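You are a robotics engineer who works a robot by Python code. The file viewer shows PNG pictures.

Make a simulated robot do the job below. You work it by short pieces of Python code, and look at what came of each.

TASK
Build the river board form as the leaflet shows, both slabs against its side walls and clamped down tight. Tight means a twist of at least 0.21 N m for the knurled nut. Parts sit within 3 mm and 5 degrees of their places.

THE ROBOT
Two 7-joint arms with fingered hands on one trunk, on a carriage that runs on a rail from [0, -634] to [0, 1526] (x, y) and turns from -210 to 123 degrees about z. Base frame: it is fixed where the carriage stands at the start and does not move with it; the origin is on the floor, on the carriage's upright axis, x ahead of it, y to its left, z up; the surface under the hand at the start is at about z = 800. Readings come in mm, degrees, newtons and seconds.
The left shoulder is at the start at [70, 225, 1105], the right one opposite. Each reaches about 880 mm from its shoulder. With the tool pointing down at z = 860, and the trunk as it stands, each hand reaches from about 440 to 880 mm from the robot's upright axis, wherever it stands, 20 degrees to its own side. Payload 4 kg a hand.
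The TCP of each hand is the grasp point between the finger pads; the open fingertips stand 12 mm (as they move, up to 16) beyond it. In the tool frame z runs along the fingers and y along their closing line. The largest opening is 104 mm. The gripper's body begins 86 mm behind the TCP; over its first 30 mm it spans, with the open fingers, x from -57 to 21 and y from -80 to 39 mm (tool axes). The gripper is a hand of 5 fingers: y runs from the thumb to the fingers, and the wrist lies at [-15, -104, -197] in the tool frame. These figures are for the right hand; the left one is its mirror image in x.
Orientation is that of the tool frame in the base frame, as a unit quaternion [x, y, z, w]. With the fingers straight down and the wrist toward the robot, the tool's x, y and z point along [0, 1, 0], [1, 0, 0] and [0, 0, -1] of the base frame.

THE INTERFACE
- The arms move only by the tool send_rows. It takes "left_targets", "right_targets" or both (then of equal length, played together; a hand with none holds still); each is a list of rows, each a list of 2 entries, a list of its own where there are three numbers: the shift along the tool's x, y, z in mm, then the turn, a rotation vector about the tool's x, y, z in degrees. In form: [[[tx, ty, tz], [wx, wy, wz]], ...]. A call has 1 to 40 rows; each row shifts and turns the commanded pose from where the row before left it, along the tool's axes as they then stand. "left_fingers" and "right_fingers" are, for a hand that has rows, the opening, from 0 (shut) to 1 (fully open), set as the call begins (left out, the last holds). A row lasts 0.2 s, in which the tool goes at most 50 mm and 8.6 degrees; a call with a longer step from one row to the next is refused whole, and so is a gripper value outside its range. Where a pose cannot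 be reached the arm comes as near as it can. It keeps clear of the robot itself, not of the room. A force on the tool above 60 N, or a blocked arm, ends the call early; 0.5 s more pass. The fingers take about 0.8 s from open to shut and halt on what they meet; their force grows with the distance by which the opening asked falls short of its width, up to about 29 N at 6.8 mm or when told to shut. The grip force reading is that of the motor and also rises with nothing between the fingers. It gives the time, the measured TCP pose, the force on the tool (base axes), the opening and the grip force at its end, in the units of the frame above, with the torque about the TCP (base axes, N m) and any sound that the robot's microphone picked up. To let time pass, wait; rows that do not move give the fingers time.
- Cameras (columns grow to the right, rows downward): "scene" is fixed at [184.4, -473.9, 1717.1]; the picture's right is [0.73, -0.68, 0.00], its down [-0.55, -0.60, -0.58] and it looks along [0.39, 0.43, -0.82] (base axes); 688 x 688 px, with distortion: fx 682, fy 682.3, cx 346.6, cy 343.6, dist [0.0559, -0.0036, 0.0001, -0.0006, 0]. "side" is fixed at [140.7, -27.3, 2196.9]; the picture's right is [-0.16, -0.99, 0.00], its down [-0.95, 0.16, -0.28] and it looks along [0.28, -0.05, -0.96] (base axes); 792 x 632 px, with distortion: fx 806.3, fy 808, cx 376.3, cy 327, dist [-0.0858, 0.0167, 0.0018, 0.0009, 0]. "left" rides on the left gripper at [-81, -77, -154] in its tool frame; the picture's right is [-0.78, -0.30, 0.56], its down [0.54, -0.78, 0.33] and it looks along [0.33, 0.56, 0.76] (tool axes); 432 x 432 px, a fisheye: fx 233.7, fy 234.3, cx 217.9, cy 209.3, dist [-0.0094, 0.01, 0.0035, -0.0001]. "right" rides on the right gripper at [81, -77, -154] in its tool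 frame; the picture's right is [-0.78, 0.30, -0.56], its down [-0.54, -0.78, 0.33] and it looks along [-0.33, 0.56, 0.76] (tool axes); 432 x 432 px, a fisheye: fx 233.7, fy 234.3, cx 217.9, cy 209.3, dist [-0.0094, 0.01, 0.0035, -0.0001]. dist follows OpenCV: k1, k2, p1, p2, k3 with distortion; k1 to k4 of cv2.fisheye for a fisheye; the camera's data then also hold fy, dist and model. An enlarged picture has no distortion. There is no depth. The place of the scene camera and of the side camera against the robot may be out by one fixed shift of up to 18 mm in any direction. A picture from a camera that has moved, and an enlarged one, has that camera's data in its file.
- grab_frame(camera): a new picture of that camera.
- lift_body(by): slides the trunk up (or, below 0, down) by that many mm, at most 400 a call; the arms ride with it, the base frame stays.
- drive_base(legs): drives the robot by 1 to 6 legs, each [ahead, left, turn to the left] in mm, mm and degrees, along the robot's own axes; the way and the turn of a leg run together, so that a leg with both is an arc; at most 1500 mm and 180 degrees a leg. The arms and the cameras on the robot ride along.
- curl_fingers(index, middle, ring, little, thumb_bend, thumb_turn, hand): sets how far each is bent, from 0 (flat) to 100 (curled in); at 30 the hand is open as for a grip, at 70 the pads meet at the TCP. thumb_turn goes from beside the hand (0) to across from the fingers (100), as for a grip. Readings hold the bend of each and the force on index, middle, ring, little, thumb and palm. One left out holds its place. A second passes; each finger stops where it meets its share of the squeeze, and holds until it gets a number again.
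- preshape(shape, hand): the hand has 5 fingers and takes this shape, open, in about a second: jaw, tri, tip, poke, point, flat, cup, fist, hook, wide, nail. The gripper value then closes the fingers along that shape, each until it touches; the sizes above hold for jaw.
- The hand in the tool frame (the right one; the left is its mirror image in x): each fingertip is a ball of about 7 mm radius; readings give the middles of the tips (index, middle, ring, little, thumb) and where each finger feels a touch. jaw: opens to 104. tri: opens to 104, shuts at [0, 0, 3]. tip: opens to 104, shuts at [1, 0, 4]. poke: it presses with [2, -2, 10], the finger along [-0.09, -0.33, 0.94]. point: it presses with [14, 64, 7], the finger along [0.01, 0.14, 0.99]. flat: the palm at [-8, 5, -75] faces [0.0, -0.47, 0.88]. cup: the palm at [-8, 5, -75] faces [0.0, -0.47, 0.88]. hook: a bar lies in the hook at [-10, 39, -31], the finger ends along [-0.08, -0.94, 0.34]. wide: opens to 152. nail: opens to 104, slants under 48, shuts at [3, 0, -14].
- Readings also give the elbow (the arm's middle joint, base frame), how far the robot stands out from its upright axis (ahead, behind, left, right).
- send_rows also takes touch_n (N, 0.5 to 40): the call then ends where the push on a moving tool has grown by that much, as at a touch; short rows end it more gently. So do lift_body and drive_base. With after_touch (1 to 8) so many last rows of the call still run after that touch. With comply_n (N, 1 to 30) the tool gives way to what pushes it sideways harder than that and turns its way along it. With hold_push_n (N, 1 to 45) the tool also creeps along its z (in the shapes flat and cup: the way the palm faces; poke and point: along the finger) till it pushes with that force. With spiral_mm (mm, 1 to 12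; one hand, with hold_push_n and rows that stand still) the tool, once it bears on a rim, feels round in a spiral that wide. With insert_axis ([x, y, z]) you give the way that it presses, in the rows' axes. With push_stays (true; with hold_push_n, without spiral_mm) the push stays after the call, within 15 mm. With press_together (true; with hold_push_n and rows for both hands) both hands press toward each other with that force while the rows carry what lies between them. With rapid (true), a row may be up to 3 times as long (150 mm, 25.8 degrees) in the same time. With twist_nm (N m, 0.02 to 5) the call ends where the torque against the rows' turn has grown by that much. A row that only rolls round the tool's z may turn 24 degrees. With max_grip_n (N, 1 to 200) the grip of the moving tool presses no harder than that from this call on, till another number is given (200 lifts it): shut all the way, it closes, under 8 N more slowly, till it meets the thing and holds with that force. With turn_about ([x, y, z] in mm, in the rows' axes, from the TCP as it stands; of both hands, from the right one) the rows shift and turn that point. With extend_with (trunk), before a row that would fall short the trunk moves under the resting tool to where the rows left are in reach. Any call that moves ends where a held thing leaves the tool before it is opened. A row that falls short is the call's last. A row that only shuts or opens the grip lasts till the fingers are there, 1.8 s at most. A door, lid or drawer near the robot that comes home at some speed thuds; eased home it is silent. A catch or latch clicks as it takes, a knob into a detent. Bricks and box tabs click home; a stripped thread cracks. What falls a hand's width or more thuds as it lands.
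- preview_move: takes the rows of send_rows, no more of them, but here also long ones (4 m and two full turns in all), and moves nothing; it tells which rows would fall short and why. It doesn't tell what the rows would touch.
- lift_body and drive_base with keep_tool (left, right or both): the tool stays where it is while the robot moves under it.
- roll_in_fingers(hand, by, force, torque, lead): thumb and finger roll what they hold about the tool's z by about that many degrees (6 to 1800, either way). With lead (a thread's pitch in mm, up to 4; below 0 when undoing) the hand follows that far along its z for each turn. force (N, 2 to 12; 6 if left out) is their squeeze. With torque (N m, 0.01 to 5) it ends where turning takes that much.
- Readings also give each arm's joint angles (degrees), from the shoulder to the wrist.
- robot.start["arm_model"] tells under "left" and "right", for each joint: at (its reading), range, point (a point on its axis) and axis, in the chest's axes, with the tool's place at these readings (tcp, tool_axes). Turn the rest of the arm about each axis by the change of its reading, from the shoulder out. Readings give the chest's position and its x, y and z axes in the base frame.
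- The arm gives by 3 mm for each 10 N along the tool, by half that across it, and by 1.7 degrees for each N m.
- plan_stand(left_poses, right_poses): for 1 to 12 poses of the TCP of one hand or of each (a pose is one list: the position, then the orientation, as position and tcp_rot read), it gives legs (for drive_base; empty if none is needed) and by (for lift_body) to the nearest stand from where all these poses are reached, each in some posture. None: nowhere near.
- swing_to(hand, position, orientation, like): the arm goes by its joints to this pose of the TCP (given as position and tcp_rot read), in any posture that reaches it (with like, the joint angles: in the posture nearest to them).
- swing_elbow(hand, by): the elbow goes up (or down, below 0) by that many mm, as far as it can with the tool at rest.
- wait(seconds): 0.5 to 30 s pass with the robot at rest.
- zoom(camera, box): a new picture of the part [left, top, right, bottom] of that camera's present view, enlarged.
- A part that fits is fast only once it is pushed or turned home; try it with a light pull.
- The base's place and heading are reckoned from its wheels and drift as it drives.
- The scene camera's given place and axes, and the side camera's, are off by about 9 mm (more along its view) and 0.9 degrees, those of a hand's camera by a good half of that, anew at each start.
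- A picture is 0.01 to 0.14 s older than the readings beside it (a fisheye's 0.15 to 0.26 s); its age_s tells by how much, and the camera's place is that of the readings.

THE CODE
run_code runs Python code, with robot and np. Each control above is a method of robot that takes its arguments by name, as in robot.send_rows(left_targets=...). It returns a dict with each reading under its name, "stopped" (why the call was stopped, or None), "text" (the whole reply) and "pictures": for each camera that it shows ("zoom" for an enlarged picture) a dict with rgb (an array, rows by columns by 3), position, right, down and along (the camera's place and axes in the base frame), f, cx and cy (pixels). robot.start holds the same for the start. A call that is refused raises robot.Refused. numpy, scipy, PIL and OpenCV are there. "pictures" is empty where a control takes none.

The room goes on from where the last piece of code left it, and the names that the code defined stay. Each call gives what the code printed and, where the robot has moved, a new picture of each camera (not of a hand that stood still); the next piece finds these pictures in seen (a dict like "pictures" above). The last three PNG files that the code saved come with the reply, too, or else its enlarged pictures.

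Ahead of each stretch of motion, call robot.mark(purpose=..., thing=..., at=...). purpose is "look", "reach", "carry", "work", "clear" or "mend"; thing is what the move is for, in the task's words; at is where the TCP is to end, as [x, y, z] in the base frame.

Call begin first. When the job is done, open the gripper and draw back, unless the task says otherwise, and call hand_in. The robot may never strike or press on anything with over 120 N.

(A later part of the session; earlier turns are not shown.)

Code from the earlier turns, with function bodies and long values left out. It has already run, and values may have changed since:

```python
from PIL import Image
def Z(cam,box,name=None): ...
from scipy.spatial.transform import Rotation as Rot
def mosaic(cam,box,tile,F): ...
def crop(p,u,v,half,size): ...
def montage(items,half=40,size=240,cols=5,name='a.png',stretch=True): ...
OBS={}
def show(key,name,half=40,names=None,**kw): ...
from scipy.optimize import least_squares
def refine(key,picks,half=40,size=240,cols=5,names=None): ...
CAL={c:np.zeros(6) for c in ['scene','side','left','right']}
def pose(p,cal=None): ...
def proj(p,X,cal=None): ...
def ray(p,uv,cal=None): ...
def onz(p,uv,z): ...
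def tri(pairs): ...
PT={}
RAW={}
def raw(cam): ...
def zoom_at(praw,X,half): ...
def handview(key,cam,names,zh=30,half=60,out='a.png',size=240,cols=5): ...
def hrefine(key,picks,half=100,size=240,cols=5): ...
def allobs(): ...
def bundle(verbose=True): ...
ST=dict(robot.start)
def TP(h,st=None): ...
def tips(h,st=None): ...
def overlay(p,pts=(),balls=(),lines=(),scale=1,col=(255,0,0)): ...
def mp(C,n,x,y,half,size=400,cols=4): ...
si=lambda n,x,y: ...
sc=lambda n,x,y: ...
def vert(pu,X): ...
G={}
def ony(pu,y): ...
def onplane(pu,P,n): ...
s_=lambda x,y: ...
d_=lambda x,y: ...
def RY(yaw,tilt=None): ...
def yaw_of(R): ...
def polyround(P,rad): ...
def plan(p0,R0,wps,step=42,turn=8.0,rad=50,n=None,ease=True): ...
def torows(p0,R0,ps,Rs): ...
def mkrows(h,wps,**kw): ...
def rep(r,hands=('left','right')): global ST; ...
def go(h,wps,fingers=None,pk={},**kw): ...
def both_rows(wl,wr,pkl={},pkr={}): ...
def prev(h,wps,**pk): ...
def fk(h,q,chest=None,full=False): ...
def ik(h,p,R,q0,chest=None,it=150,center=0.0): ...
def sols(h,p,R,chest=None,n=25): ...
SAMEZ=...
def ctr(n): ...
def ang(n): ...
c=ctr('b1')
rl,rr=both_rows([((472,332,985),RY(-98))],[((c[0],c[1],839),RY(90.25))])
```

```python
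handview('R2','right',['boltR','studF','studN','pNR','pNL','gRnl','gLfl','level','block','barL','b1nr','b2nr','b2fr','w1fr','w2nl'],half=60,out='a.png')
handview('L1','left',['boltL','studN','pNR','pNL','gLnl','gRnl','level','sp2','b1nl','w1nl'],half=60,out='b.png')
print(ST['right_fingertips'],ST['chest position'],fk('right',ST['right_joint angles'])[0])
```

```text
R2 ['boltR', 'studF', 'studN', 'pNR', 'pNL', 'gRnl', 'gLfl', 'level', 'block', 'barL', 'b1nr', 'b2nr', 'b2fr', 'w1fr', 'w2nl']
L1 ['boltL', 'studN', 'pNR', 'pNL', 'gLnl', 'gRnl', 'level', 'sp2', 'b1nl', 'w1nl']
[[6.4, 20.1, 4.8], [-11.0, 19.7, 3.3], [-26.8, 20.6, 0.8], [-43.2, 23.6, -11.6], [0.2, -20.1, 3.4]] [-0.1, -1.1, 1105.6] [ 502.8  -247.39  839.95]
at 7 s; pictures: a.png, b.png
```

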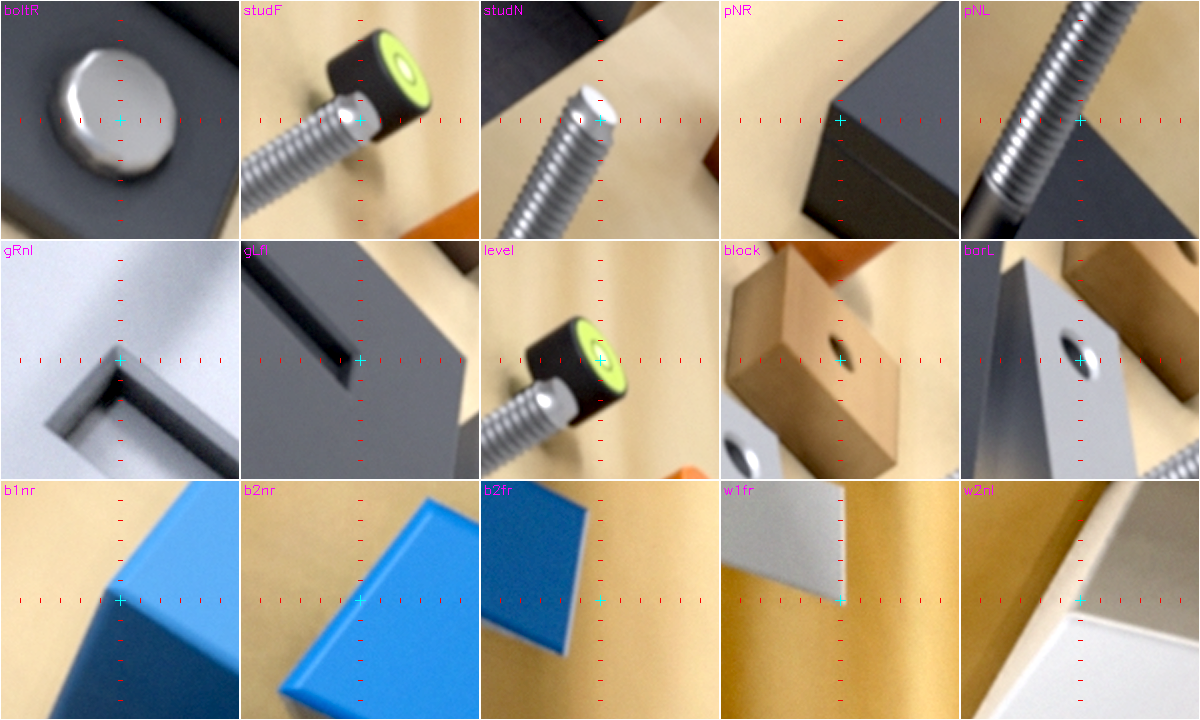

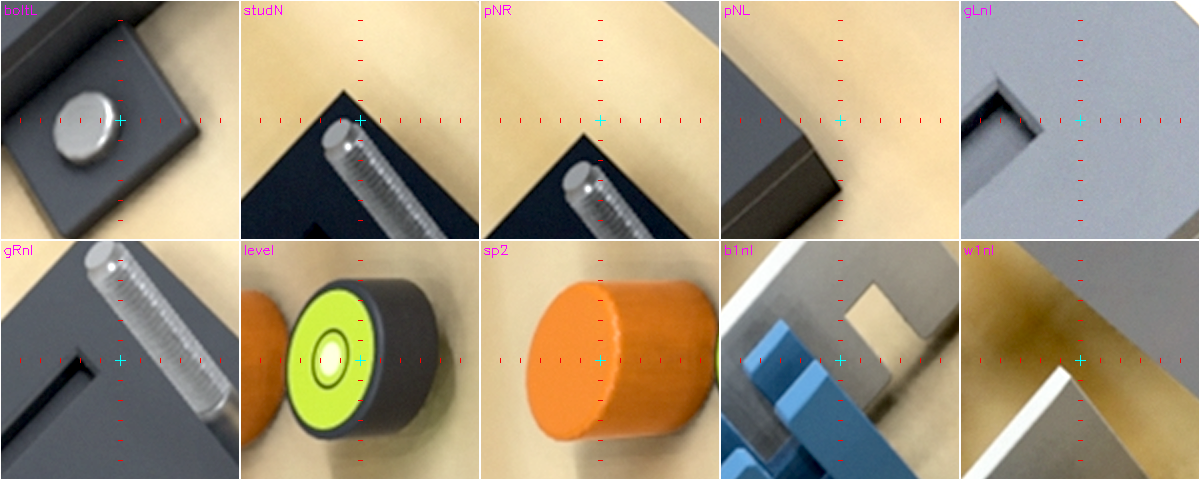

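```python
hrefine('R2',dict(boltR=(122,108),studF=(366,114),studN=(598,104),pNR=(833,103),gRnl=(115,345),gLfl=(354,347),level=(601,356),block=(842,353),barL=(1080,356),b1nr=(105,589),w1fr=(846,601),w2nl=(1070,612)),half=60)
hrefine('L1',dict(boltL=(83,126),studN=(337,135),pNR=(583,133),pNL=(803,134),gLnl=(1047,130),gRnl=(98,376),level=(330,358),sp2=(572,361),b1nl=(831,377),w1nl=(1071,376)),half=60)
p=Z('right',[170,210,290,330]);Image.fromarray(p['rgb']).resize((864,864),Image.LANCZOS).save('a.png')
p=Z('scene',[330,430,460,560]);Image.fromarray(p['rgb']).save('b.png')
p=Z('left',[105,75,195,145]);Image.fromarray(p['rgb']).resize((864,864),Image.LANCZOS).save('c.png')
bundle(2)
```

```text
scene [13.38 13.27 -2.91] [-0.33  0.1   0.17]
side [11.62  2.03 14.13] [-0.27  0.63 -0.94]
left [ 2.54  5.6  -1.69] [ 0.33  0.62 -0.18]
right [-4.97 -1.33  5.74] [ 0.06 -0.19 -0.02]
rms 0.2220647023218801 [('scene0', 'gLfl', np.float64(0.8)), ('R2', 'gLfl', np.float64(0.7)), ('L1', 'gRnl', np.float64(0.6)), ('sc_t0', 'tl0t', np.float64(0.6)), ('L0', 'tl0t', np.float64(0.6)), ('R1', 'gRfr', np.float64(0.5))]
L0 [-0.25  0.17  0.03] [-0.06 -0.04  0.03]
R0 [-0.46 -0.4   0.03] [-0.   -0.07  0.01]
R1 [ 0.13  0.22 -0.32] [ 0.02  0.01 -0.02]
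R2 [0.22 0.13 0.35] [-0.01  0.05  0.01]
L1 [ 0.29 -0.11 -0.05] [ 0.07  0.06 -0.03]
b1fl [ 595.37 -238.76  855.31] [0.66 0.56 0.86]
b1fr [ 595.31 -250.76  855.31] [0.67 0.57 0.86]
b1nl [ 405.76 -239.23  855.28] [0.55 0.5  0.84]
b1nr [ 405.77 -250.99  855.32] [0.54 0.48 0.85]
b2fl [ 595.4  -278.7   855.31] [0.69 0.59 0.86]
b2fr [ 595.34 -290.73  855.31] [0.7  0.6  0.86]
b2nl [ 405.87 -279.14  855.32] [0.59 0.52 0.86]
b2nr [ 405.87 -290.8   855.33] [0.58 0.51 0.86]
barL [630.44 120.33 815.18] [0.57 0.59 0.84]
barM [655.2   17.86 815.24] [0.56 0.49 0.85]
barR [680.48 -85.01 815.25] [0.6  0.49 0.85]
block [659.3  195.23 814.8 ] [0.61 0.63 0.88]
boltL [485.25 152.67 807.08] [0.51 0.49 0.8 ]
boltR [ 484.79 -180.66  807.05] [0.49 0.44 0.8 ]
gLfl [580.13 109.4  815.7 ] [0.63 0.73 0.78]
gLfr [581.1   94.21 815.7 ] [0.63 0.64 0.78]
gLnl [388.45 109.1  815.69] [0.51 0.51 0.77]
gRfl [ 580.79 -122.43  815.7 ] [0.56 0.47 0.78]
gRfr [ 580.42 -137.07  815.71] [0.53 0.44 0.78]
gRnl [ 388.39 -122.51  815.7 ] [0.49 0.46 0.77]
gRnr [ 388.2  -137.2   815.69] [0.53 0.48 0.78]
level [739.19 262.51 823.19] [0.67 0.67 0.85]
nut1 [ 624.29 -153.93  819.01] [0.56 0.46 0.87]
nut2 [ 693.31 -193.35  819.  ] [0.67 0.52 0.88]
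pFL [606.51 140.36 815.7 ] [0.59 0.58 0.78]
pFR [ 606.2  -168.71  815.67] [0.57 0.48 0.77]
pNL [363.27 140.24 815.65] [0.53 0.52 0.77]
pNR [ 363.07 -168.71  815.74] [0.51 0.47 0.77]
sp1 [657.94 257.89 824.97] [0.67 0.66 0.95]
sp2 [785.01 241.38 824.97] [0.74 0.69 0.93]
studF [590.31 -14.13 894.45] [0.48 0.42 0.73]
studFb [590.43 -14.08 815.72] [0.53 0.47 0.78]
studN [378.88 -14.06 894.48] [0.43 0.44 0.72]
studNb [378.85 -14.09 815.69] [0.49 0.48 0.78]
tl0i [ 593.97   61.26 1110.64] [0.64 0.61 0.77]
tl0m [ 594.81   79.2  1108.65] [0.63 0.61 0.72]
tl0r [ 595.55   95.71 1112.81] [0.65 0.67 0.73]
tl0t [ 475.72   67.94 1110.45] [0.51 0.63 0.78]
tr0i [ 539.6  -391.35 1164.39] [0.64 0.53 0.79]
tr0m [ 540.54 -408.8  1163.  ] [0.76 0.63 0.8 ]
tr0r [ 541.22 -425.43 1166.99] [0.75 0.67 0.77]
tr0t [ 420.03 -397.26 1165.64] [0.56 0.58 0.89]
w1fl [ 644.97 -318.2   852.38] [0.77 0.66 0.88]
w1fr [ 644.98 -330.32  852.4 ] [0.76 0.58 0.87]
w1nl [ 355.83 -319.14  852.36] [0.62 0.57 0.87]
w1nr [ 355.93 -330.97  852.37] [0.63 0.56 0.88]
w2fl [ 716.63 -434.28  845.99] [0.96 0.74 1.16]
w2fr [ 714.96 -446.05  845.99] [0.97 0.76 1.16]
w2nl [ 430.34 -394.31  845.98] [0.7  0.69 1.16]
w2nr [ 428.74 -406.21  845.99] [0.71 0.66 1.16]
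at 7 s; pictures: a.png, b.png, c.png
```

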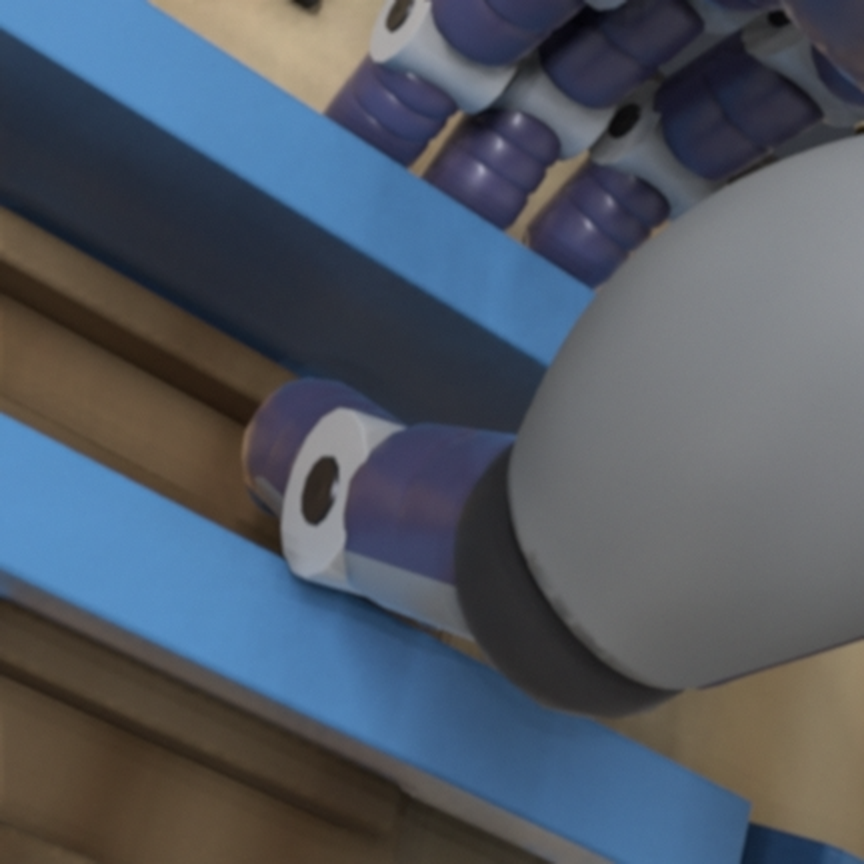

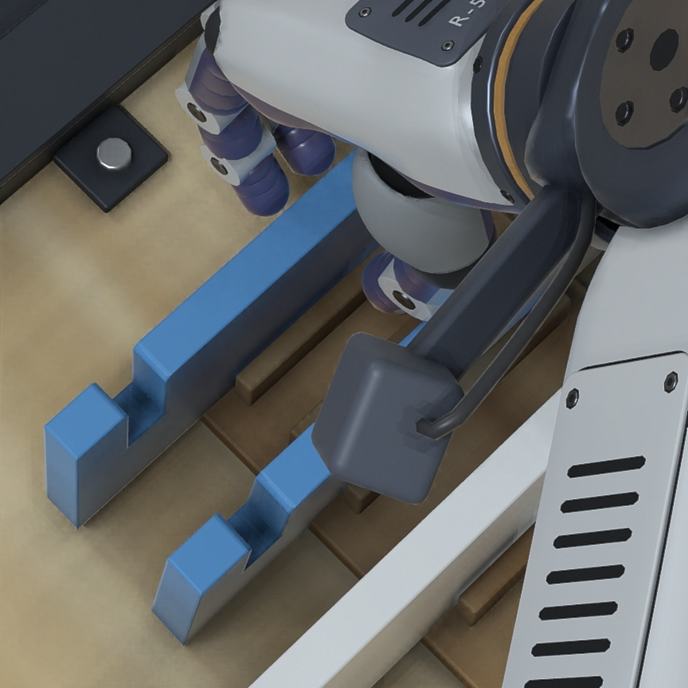

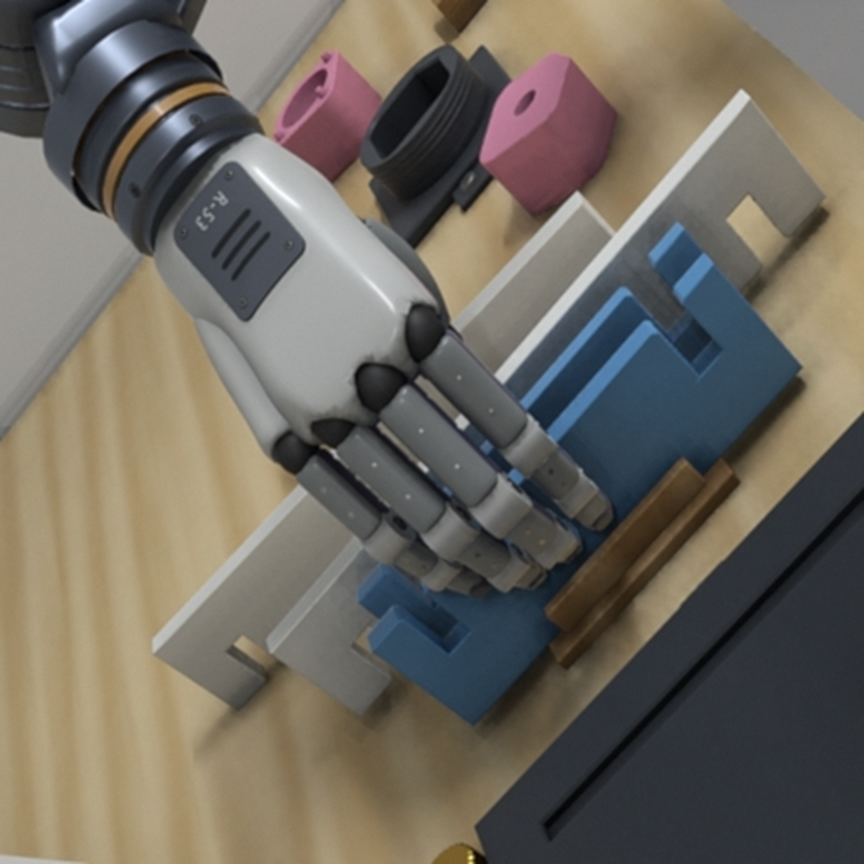

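```python
robot.mark(purpose='reach',thing='first blue end wall',at=[503,-245,840])
r=rep(robot.send_rows(right_targets=[[[0,1.3,0],[0,0,0]]]+[[[0,0,0],[0,0,0]]]*2,right_fingers=0.0),['right'])
print(r['text'])
p=Z('scene',[330,430,460,560]);Image.fromarray(p['rgb']).save('b.png')
```

```text
t 8.2 stopped: None |  {'left_mean force': [0.13, 0.07, -0.15], 'right_mean force': [-0.37, 0.62, 0.41]}
  right [ 502.2 -244.9  840. ] ypr [90.23  0.   -0.  ] F [-0.4, 0.9, 1.3] T [0.03, 0.01, 0.03] w 6.7 g 10.4 [1.4, 0.8, 0.0, 0.3, 1.7, 0.0] q [55.9, 57.6, -55.1, 96.3, 104.7, -77.1, -59.8]
time_s: 8.2
left_position: [471.3, 334.4, 985.2]
left_tcp_rot: [0.998, -0.067, -0.001, 0.002]
left_force: [-1.3, -0.8, -0.3]
left_mean force: [0.13, 0.07, -0.15]
left_wrist_torque: [0.02, -0.01, 0.03]
left_width: 66.4
left_finger_force: 0.1
left_shape: jaw
left_bend: [45.0, 45.0, 45.0, 44.0, 45.0, 99.0]
left_finger forces: [0.0, 0.1, 0.0, 0.0, 0.0, 0.0]
left_fingertips: [[-6.1, 38.8, 4.0], [11.1, 40.0, 3.7], [27.4, 40.0, 0.2], [42.3, 42.2, -11.9], [-0.6, -41.3, 2.9]]
left_joint angles: [62.2, 62.4, -37.7, 92.3, 114.5, -103.9, -63.1]
left_elbow: [228.4, 519.7, 1042.8]
right_position: [502.2, -244.9, 840.0]
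right_tcp_rot: [-0.002, 1.0, 0.0, 0.0]
right_force: [-0.4, 0.9, 1.3]
right_mean force: [-0.37, 0.62, 0.41]
right_wrist_torque: [0.03, 0.01, 0.03]
right_width: 6.7
right_finger_force: 10.4
right_shape: jaw
right_bend: [67.0, 68.0, 68.0, 70.0, 66.0, 100.0]
right_finger forces: [1.4, 0.8, 0.0, 0.3, 1.7, 0.0]
right_fingertips: [[6.1, 10.3, 5.8], [-11.4, 9.8, 3.3], [-27.9, 9.9, 1.3], [-42.6, 8.0, -12.1], [0.3, -14.8, 3.1]]
right_touch: [[6.0, 3.5, 5.1], [-10.9, 4.2, 3.9], -, [-42.6, 2.4, -11.8], [-0.1, -7.0, 2.4]]
right_joint angles: [55.9, 57.6, -55.1, 96.3, 104.7, -77.1, -59.8]
right_elbow: [234.9, -502.3, 1001.1]
right joints allow a turn about the tool's z of: [200.0, -130.0]
trunk travel left (down, up): [-600.0, 340.0]
robot x, y, heading: [-5.5, 0.5, 0.1]
stands out: [569.0, 228.0, 1746.0, 854.0]
chest position: [-0.3, -0.9, 1105.6]
chest axes: [[1.0, 0.0, 0.0001], [0.0, 1.0, -0.0002], [-0.0001, 0.0002, 1.0]]
at 8 s; pictures: scene, right, side, b.png
```

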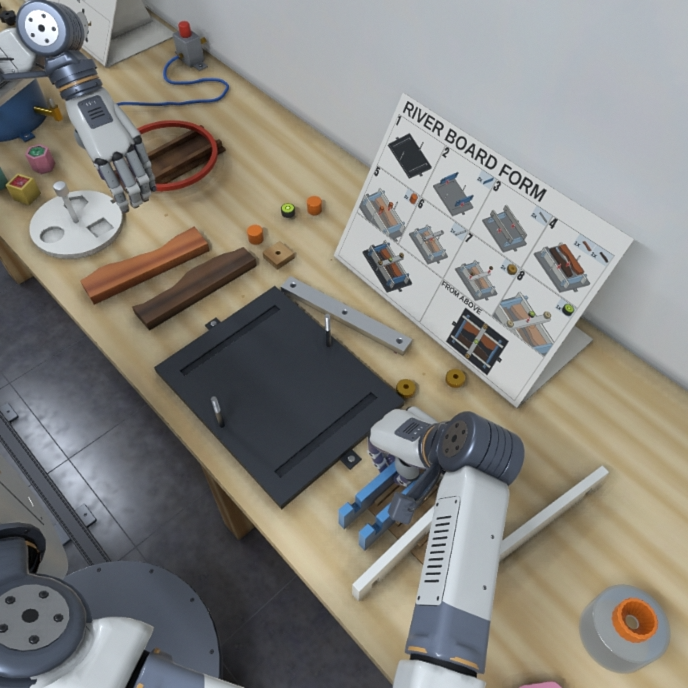

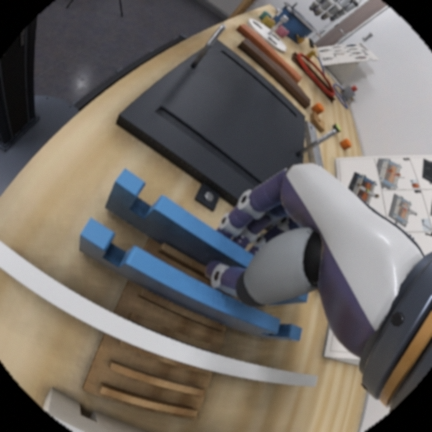

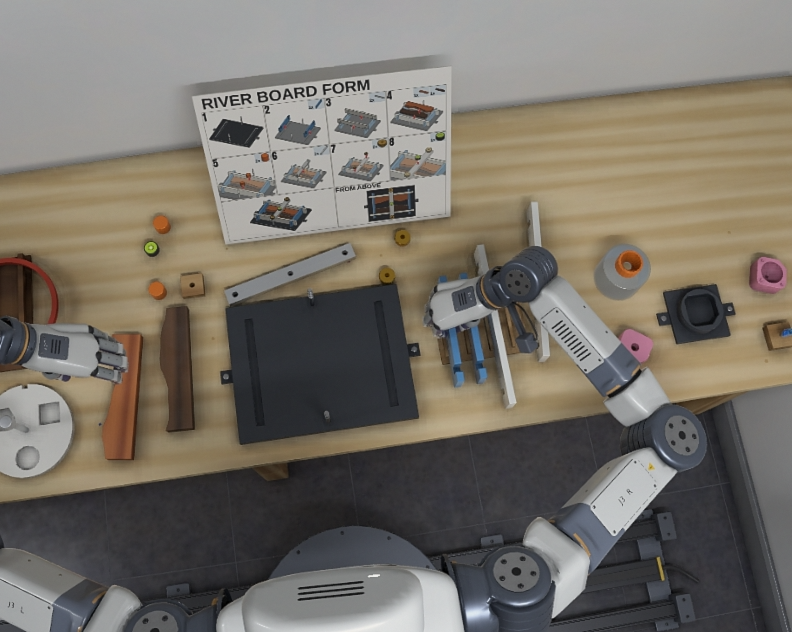

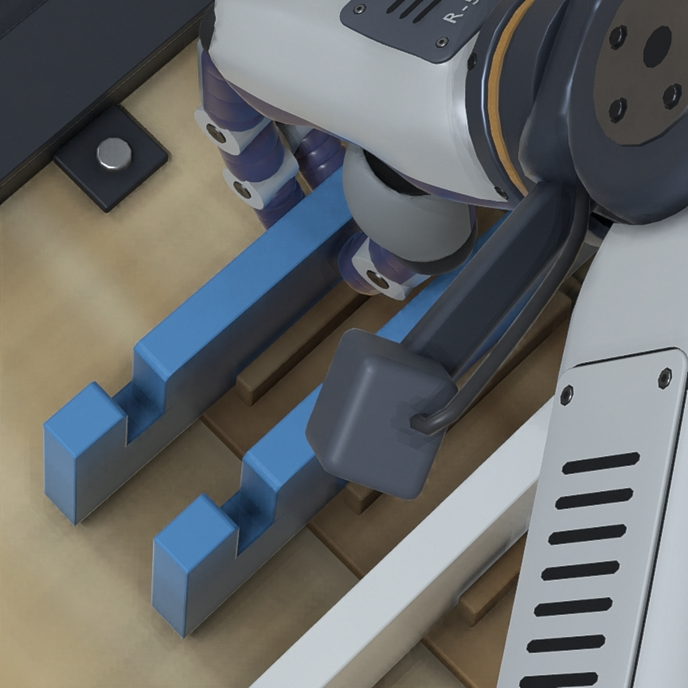

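```python
r=rep(robot.wait(seconds=0.5),['right']);print(r['right_fingertips'],r.get('right_touch'))
```

```text
t 8.7 stopped: None |  {'left_mean force': [-0.28, -0.18, -0.01], 'right_mean force': [0.19, -0.1, 0.32]}
  right [ 502.6 -245.3  839.2] ypr [90.46  0.   -0.  ] F [-0.2, 0.7, 0.4] T [-0.05, 0.01, 0.17] w 6.3 g 28.9 [14.8, 6.5, 2.8, 2.0, 26.2, 0.0] q [55.9, 57.5, -55.1, 96.2, 104.7, -77.2, -59.9]
[[3.6, 10.1, 3.5], [-9.6, 8.8, 3.1], [-27.1, 9.1, 0.1], [-43.1, 7.0, -12.6], [-0.1, -11.6, 2.0]] [[4.4, 4.3, 3.6], [-9.5, 5.0, 4.0], [-27.0, 3.9, -0.3], [-43.0, 3.0, -12.6], [0.3, -7.5, 1.5]]
at 9 s; pictures: scene, side
```

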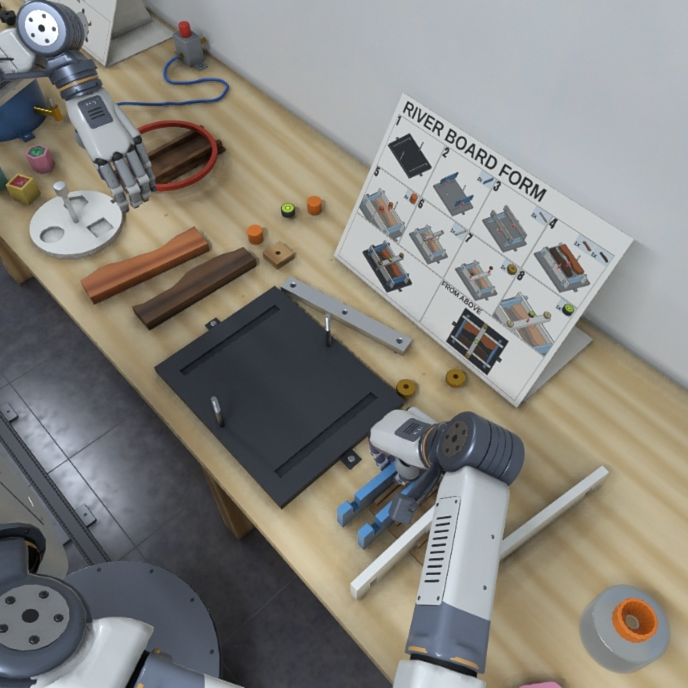

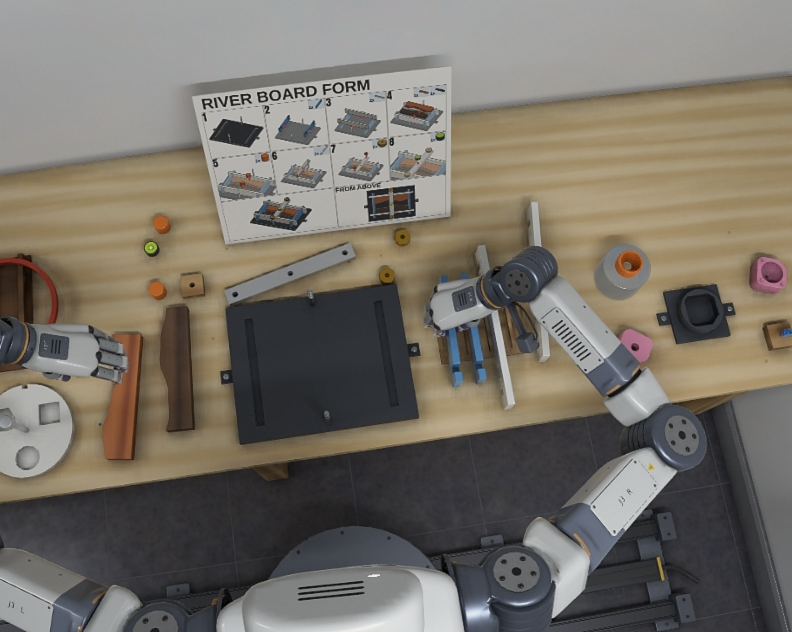

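```python
p0,R0=TP('right')
robot.mark(purpose='carry',thing='first blue end wall',at=[486.5,103,844])
wps=[((p0[0],p0[1],852),RY(91.6)),((p0[0],p0[1],950),RY(91.8)),((486.5,103.3,950),RY(92)),((486.5,103.3,864),RY(92))]
ps,Rs=plan(p0,R0,wps[1:],rad=45,step=38)
# gentle start out of the rack
a,b=plan(p0,R0,wps[:1],n=3,ease=False)
ps,Rs=plan(a[-1],b[-1],wps[1:],rad=45,step=38)
rows=torows(p0,R0,np.vstack([a,ps]),Rot.concatenate([b,Rs]))
print(len(rows),robot.preview_move(right_targets=rows)['text'])
r=rep(robot.send_rows(right_targets=rows),['right'])
```

```text
19 every row is in reach
right fingertips at the last pose, as now bent (base frame): [[481.0, 113.0, 859.0], [497.0, 113.0, 860.0], [514.0, 113.0, 863.0], [530.0, 112.0, 875.0], [487.0, 92.0, 861.0]]
t 11.4 stopped: stopped in row 11 (right hand): the held thing left the tool; the commanded pose is now the measured one |  {}
  right [ 496.7 -150.9  948.5] ypr [91.15  0.    0.11] F [0.7, 0.5, -0.5] T [0.03, 0.02, -0.04] w 0.0 g 24.3 [0.0, 0.0, 0.0, 0.0, 0.1, 0.0] q [68.5, 46.8, -53.9, 101.8, 103.5, -83.9, -39.5]
at 11 s; pictures: scene, right, side
```

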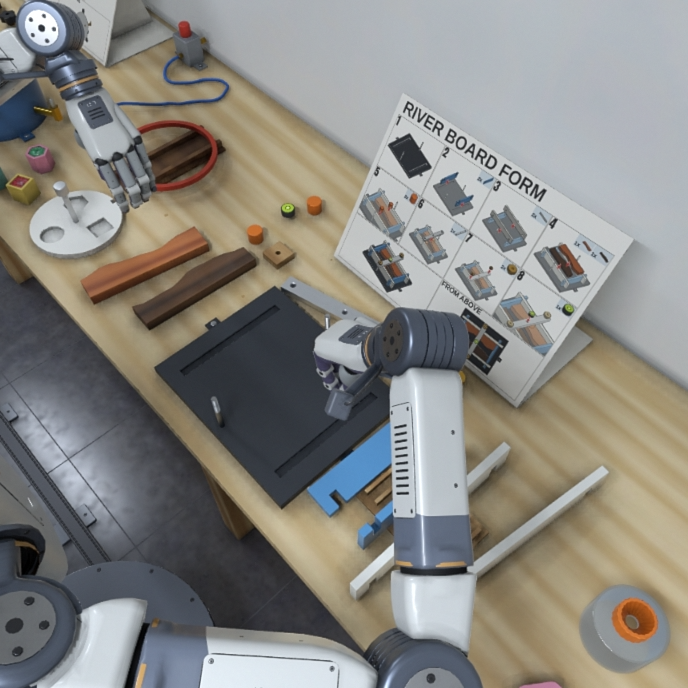

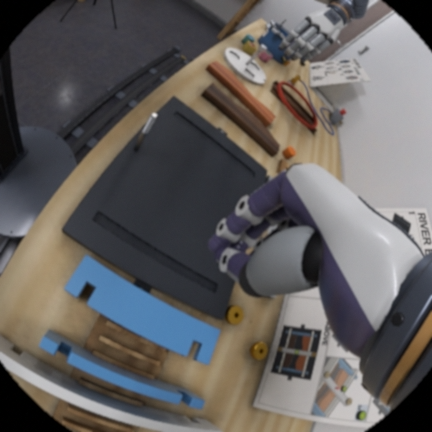

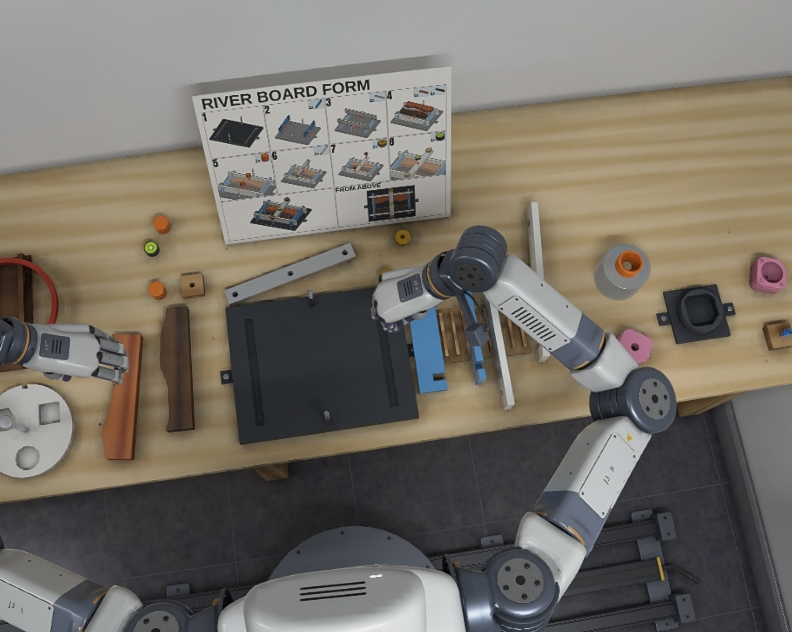

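```python
print(r['text'])
p=Z('scene',[290,400,440,550]);Image.fromarray(p['rgb']).save('a.png');pa=dict(p,cam='scene')
p=Z('side',[380,270,540,410]);Image.fromarray(p['rgb']).save('b.png');pb=dict(p,cam='side')
p=Z('right',[40,230,240,430]);Image.fromarray(p['rgb']).resize((864,864),Image.LANCZOS).save('c.png');pc=dict(p,cam='right')
```

```text
time_s: 11.4
left_position: [471.2, 331.3, 986.5]
left_tcp_rot: [0.998, -0.067, -0.001, 0.001]
left_force: [-1.2, -0.2, 0.0]
left_wrist_torque: [0.02, -0.03, -0.01]
left_width: 66.4
left_finger_force: 0.1
left_shape: jaw
left_bend: [45.0, 45.0, 45.0, 44.0, 45.0, 99.0]
left_finger forces: [0.0, 0.0, 0.0, 0.0, 0.0, 0.0]
left_fingertips: [[-6.1, 38.8, 4.0], [11.1, 40.0, 3.7], [27.4, 40.0, 0.2], [42.3, 42.2, -11.9], [-0.6, -41.3, 2.9]]
left_joint angles: [61.9, 62.4, -37.8, 92.4, 114.5, -103.7, -63.3]
left_elbow: [223.9, 520.5, 1042.0]
right_position: [496.7, -150.9, 948.5]
right_tcp_rot: [-0.01, 1.0, 0.001, 0.0]
right_force: [0.7, 0.5, -0.5]
right_wrist_torque: [0.03, 0.02, -0.04]
right_width: 0.0
right_finger_force: 24.3
right_shape: jaw
right_bend: [69.0, 71.0, 71.0, 71.0, 70.0, 100.0]
right_finger forces: [0.0, 0.0, 0.0, 0.0, 0.1, 0.0]
right_fingertips: [[6.4, 6.7, 5.3], [-11.2, 5.6, 3.7], [-27.9, 3.7, 0.2], [-41.5, 5.1, -12.3], [-1.5, -2.2, 0.4]]
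right_joint angles: [68.5, 46.8, -53.9, 101.8, 103.5, -83.9, -39.5]
right_elbow: [304.1, -462.2, 1029.5]
right joints allow a turn about the tool's z of: [220.0, -140.0]
trunk travel left (down, up): [-603.0, 337.0]
robot x, y, heading: [-5.5, 0.4, 0.1]
stands out: [567.0, 228.0, 1746.0, 854.0]
chest position: [-0.7, -1.1, 1108.2]
chest axes: [[1.0, -0.0001, 0.0006], [0.0001, 1.0, 0.0017], [-0.0006, -0.0017, 1.0]]
heard: thud
stopped in row 11 (right hand): the held thing left the tool; the commanded pose is now the measured one
at 11 s; pictures: a.png, b.png, c.png
```

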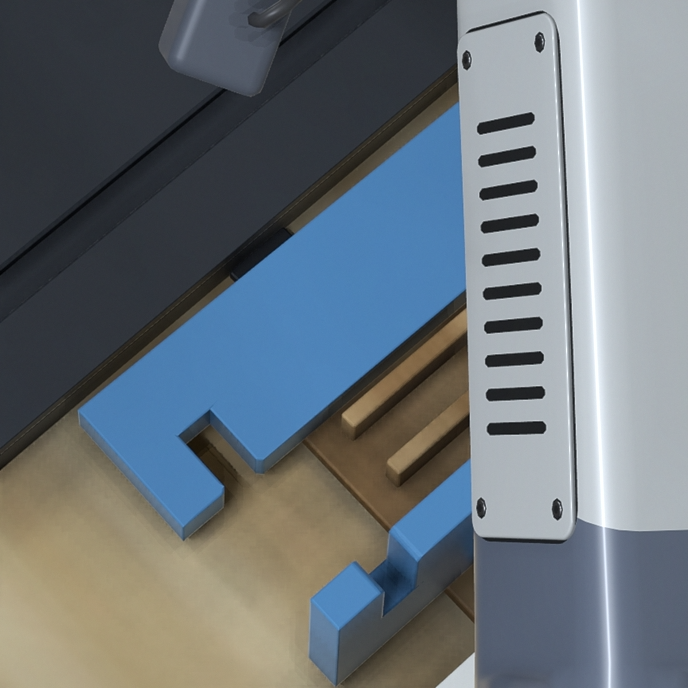

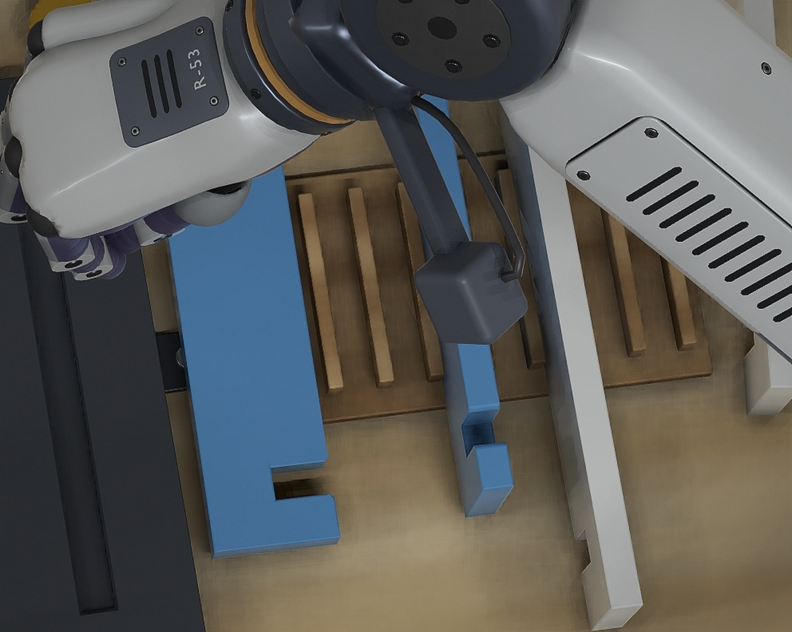

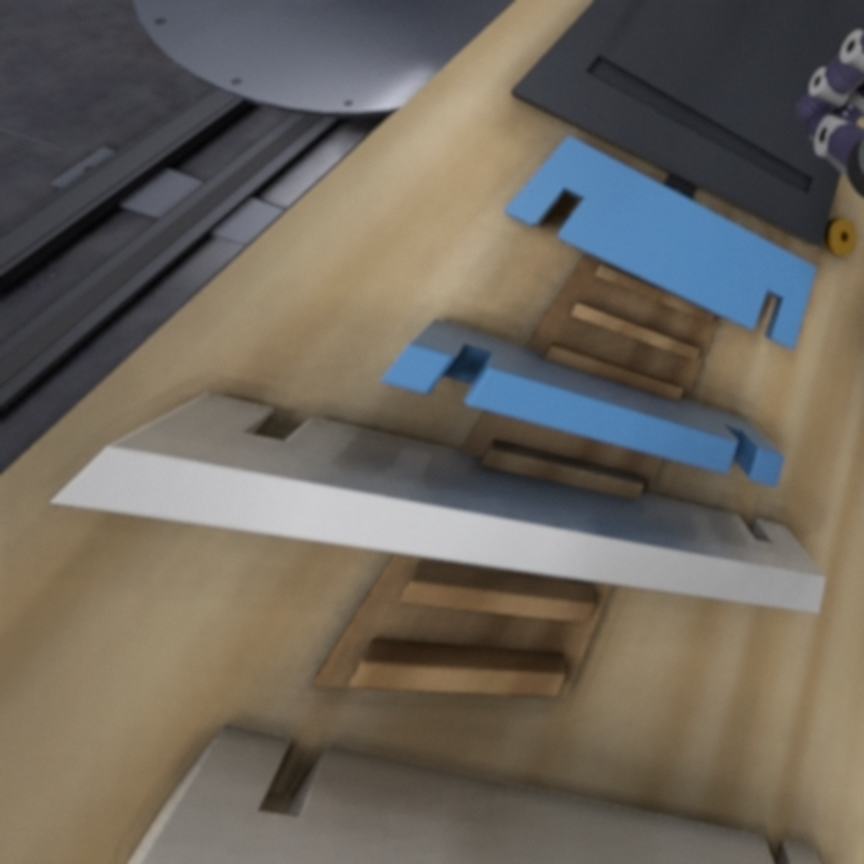

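```python
def hp(p,*uv): return (p,np.array(uv,float))
c2=lambda x,y:(pc,np.array([(x+0.5)/2-0.5,(y+0.5)/2-0.5]))
print('near-bottom corner',*tri([hp(pa,79,413),hp(pb,212,552),c2(570,137)]))
print('near-top corner',*tri([hp(pa,183,529),hp(pb,340,538),c2(506,210)]))
for z in (819,):
    print('far-bottom',onz(*c2(817,268),z),'far-top',onz(*c2(794,349),z))
print('rib1 near',*tri([hp(pa,341,416),hp(pb,330,390)]),*tri([hp(pa,353,428),hp(pb,343,388)]))
print('rib1 far',onz(pb,(299,194),817),onz(pb,(311,192),817))
print('rack corners',onz(pb,(712,374),807),onz(pb,(326,419),807),onz(pb,(287,178),807))
print('b2 near',*tri([hp(pa,310,599),hp(pb,481,489)]),*tri([hp(pa,338,628),hp(pb,513,485)]))
print('w1 near',onz(pb,(610,611),852.4),onz(pb,(643,606),852.4))
print('table edge',onz(RAW['side'],(400,440),801),onz(RAW['side'],(600,414),801))
Rr=raw('right')
p=Z('right',[180,290,270,380]);pd=dict(p,cam='right');Image.fromarray(p['rgb']).resize((864,864),Image.LANCZOS).save('a.png')
p=Z('right',[50,235,140,325]);pe=dict(p,cam='right');Image.fromarray(p['rgb']).resize((864,864),Image.LANCZOS).save('b.png')
```

```text
near-bottom corner [ 403.32 -178.05  817.77] [np.float64(0.9384119112602148), np.float64(2.3433809198332685), np.float64(3.214151570020073)]
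near-top corner [ 400.35 -226.55  823.32] [np.float64(0.9451045159225413), np.float64(2.1600571260228714), np.float64(2.0482593619271827)]
far-bottom [ 602.54 -186.99  819.  ] far-top [ 602.39 -239.11  819.  ]
rib1 near [ 460.87 -232.    818.1 ] [np.float64(0.17479967014989328), np.float64(0.17479967014996467)] [ 460.96 -237.17  817.82] [np.float64(0.16149393742852453), np.float64(0.16149393742862625)]
rib1 far [ 541.14 -234.03  817.  ] [ 541.26 -238.85  817.  ]
rack corners [ 447.43 -382.92  807.  ] [ 452.05 -229.94  807.  ] [ 551.34 -231.89  807.  ]
b2 near [ 405.92 -276.06  854.54] [np.float64(0.190167638703512), np.float64(0.19016763870350786)] [ 405.34 -287.88  856.52] [np.float64(0.10141583020810668), np.float64(0.10141583020812887)]
w1 near [ 353.8 -315.3  852.4] [ 353.81 -327.84  852.4 ]
table edge [ 330.85 -130.75  801.  ] [ 322.3  -484.24  801.  ]
at 11 s; pictures: a.png, b.png
```

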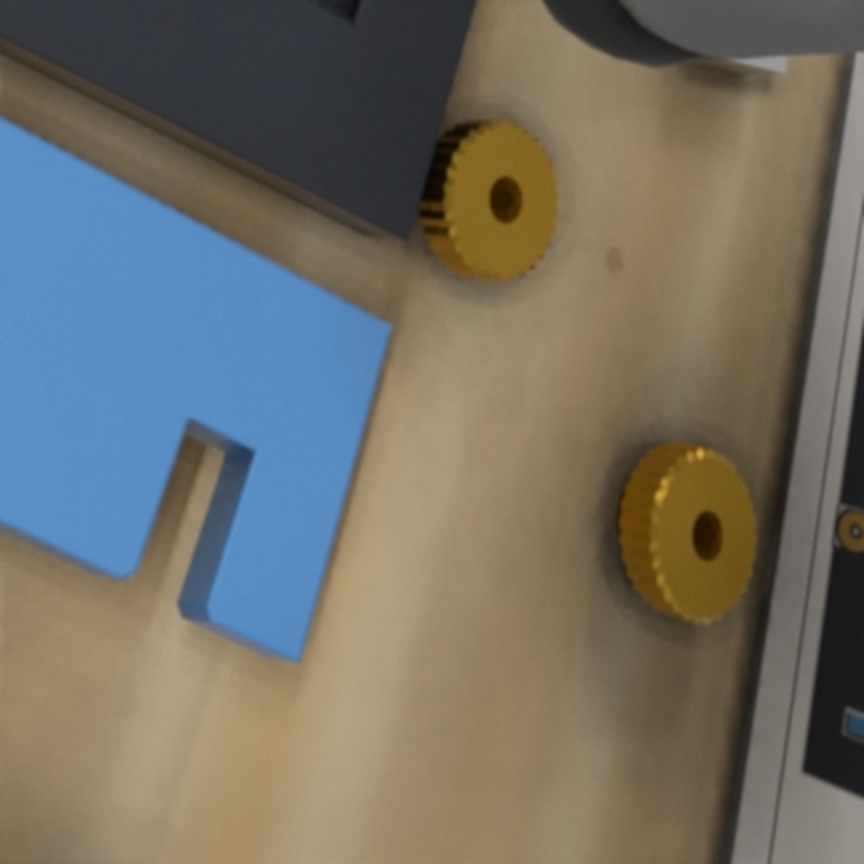

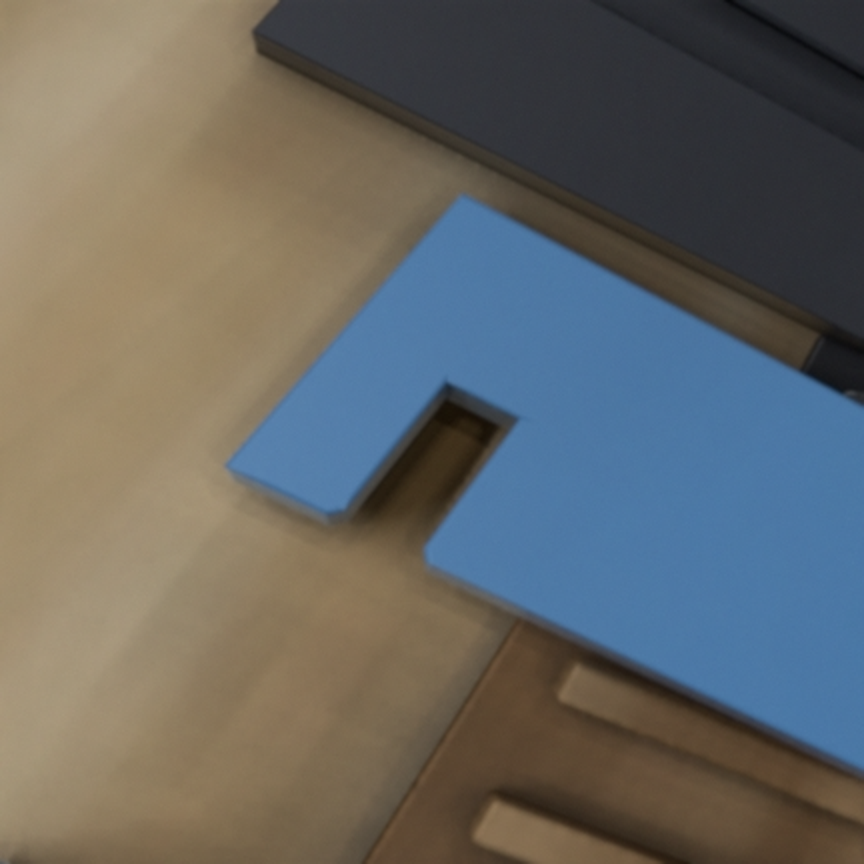

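```python
print(pc['position'],pd['position'],pe['position'],pc['along'],pd['along'])
h2=lambda p,x,y:(p,np.array([(x+0.5)/2-0.5,(y+0.5)/2-0.5]))
def pnp(obs,sig_t=3,sig_r=0.5):
    """obs: [(pic,uv,X)] -> per-view correction added to CAL"""
    cam=obs[0][0]['cam']
    def res(x):
        cal={cam:CAL[cam]+x*[1,1,1,1e-3,1e-3,1e-3]};r=[]
        for p,uv,X in obs:
            o,d=ray(p,uv,cal);r+=list(np.cross(X-o,d)/0.3)
        return np.r_[r,x[:3]/sig_t,x[3:]*1e-3/np.radians(sig_r)]
    s=least_squares(res,np.zeros(6));x=s.x*[1,1,1,1e-3,1e-3,1e-3]
    o0,R0=pose(obs[0][0]);o1,R1=pose(obs[0][0],{cam:CAL[cam]+x})
    print('cam shift (base)',o1-o0,'rot',np.degrees(Rot.from_matrix(R1@R0.T).as_rotvec()),'rms',np.sqrt((s.fun[:-6]**2).mean())*0.3)
    return x
def fixed(p,x):
    """copy of a picture whose stated pose includes the correction x"""
    cam=p['cam'];o1,R1=pose(p,{cam:CAL[cam]+x});R0=R1@Rot.from_rotvec(CAL[cam][3:]).as_matrix().T
    return dict(p,position=o1-R0@CAL[cam][:3],right=R0[:,0],down=R0[:,1],along=R0[:,2])
x=pnp([(*h2(pd,506,199),PT['nut1']),(*h2(pd,707,536),PT['nut2']),(*h2(pd,408,238),PT['pFR']),(*h2(pd,355,22),PT['gRfr']),(*h2(pe,253,33),PT['pNR'])])
pd2=fixed(pd,x);pe2=fixed(pe,x)
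print('near-bottom',*tri([hp(pa,79,413),hp(pb,212,552),h2(pe2,462,195)]))
print('near-top',*tri([hp(pa,183,529),hp(pb,340,538),h2(pe2,226,466)]))
print('2cam',*tri([hp(pa,79,413),hp(pb,212,552)]),*tri([hp(pa,183,529),hp(pb,340,538)]))
for z in (814,818,822,826):
    a=onz(*h2(pd2,391,325),z);b=onz(*h2(pd2,299,661),z);print(z,a,b,np.linalg.norm(a-b))
```

```text
[ 416.3 -228.8 1103.1] [ 416.3 -228.8 1103.1] [ 416.3 -228.8 1103.1] [ 0.32  0.56 -0.76] [ 0.32  0.56 -0.76]
cam shift (base) [3.71 2.39 0.2 ] rot [ 0.17  0.04 -0.16] rms 0.2485495012601867
near-bottom [ 404.5  -176.55  815.55] [np.float64(0.3825785467966639), np.float64(0.555837332710201), np.float64(0.5356750708066239)]
near-top [ 401.76 -225.52  819.19] [np.float64(0.5793096662349358), np.float64(0.6243061294941612), np.float64(0.8114464218187045)]
2cam [ 404.64 -176.26  815.35] [np.float64(0.38714885240863345), np.float64(0.3871488524087583)] [ 402.53 -225.55  817.32] [np.float64(0.18719605010919982), np.float64(0.18719605010925788)]
814 [ 609.17 -183.28  814.  ] [ 609.48 -236.65  814.  ] 53.3684856368491
818 [ 606.45 -183.85  818.  ] [ 606.76 -236.47  818.  ] 52.61311740426433
822 [ 603.74 -184.43  822.  ] [ 604.04 -236.28  822.  ] 51.85774917167959
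826 [ 601.02 -185.    826.  ] [ 601.32 -236.1   826.  ] 51.10238093909479
at 11 s; pictures: none, as the robot has not moved
```

```python
Rl=raw('left')
pf=zoom_at(Rl,np.array([500,-190,818.]),36);Image.fromarray(pf['rgb']).resize((1080,1080),Image.LANCZOS).save('a.png')
pg=zoom_at(RAW['scene'],np.array([440,-200,815.]),40);Image.fromarray(pg['rgb']).save('b.png')
ph=zoom_at(RAW['side'],np.array([470,-200,815.]),50);Image.fromarray(ph['rgb']).save('c.png')
```

```text
at 11 s; pictures: a.png, b.png, c.png
```

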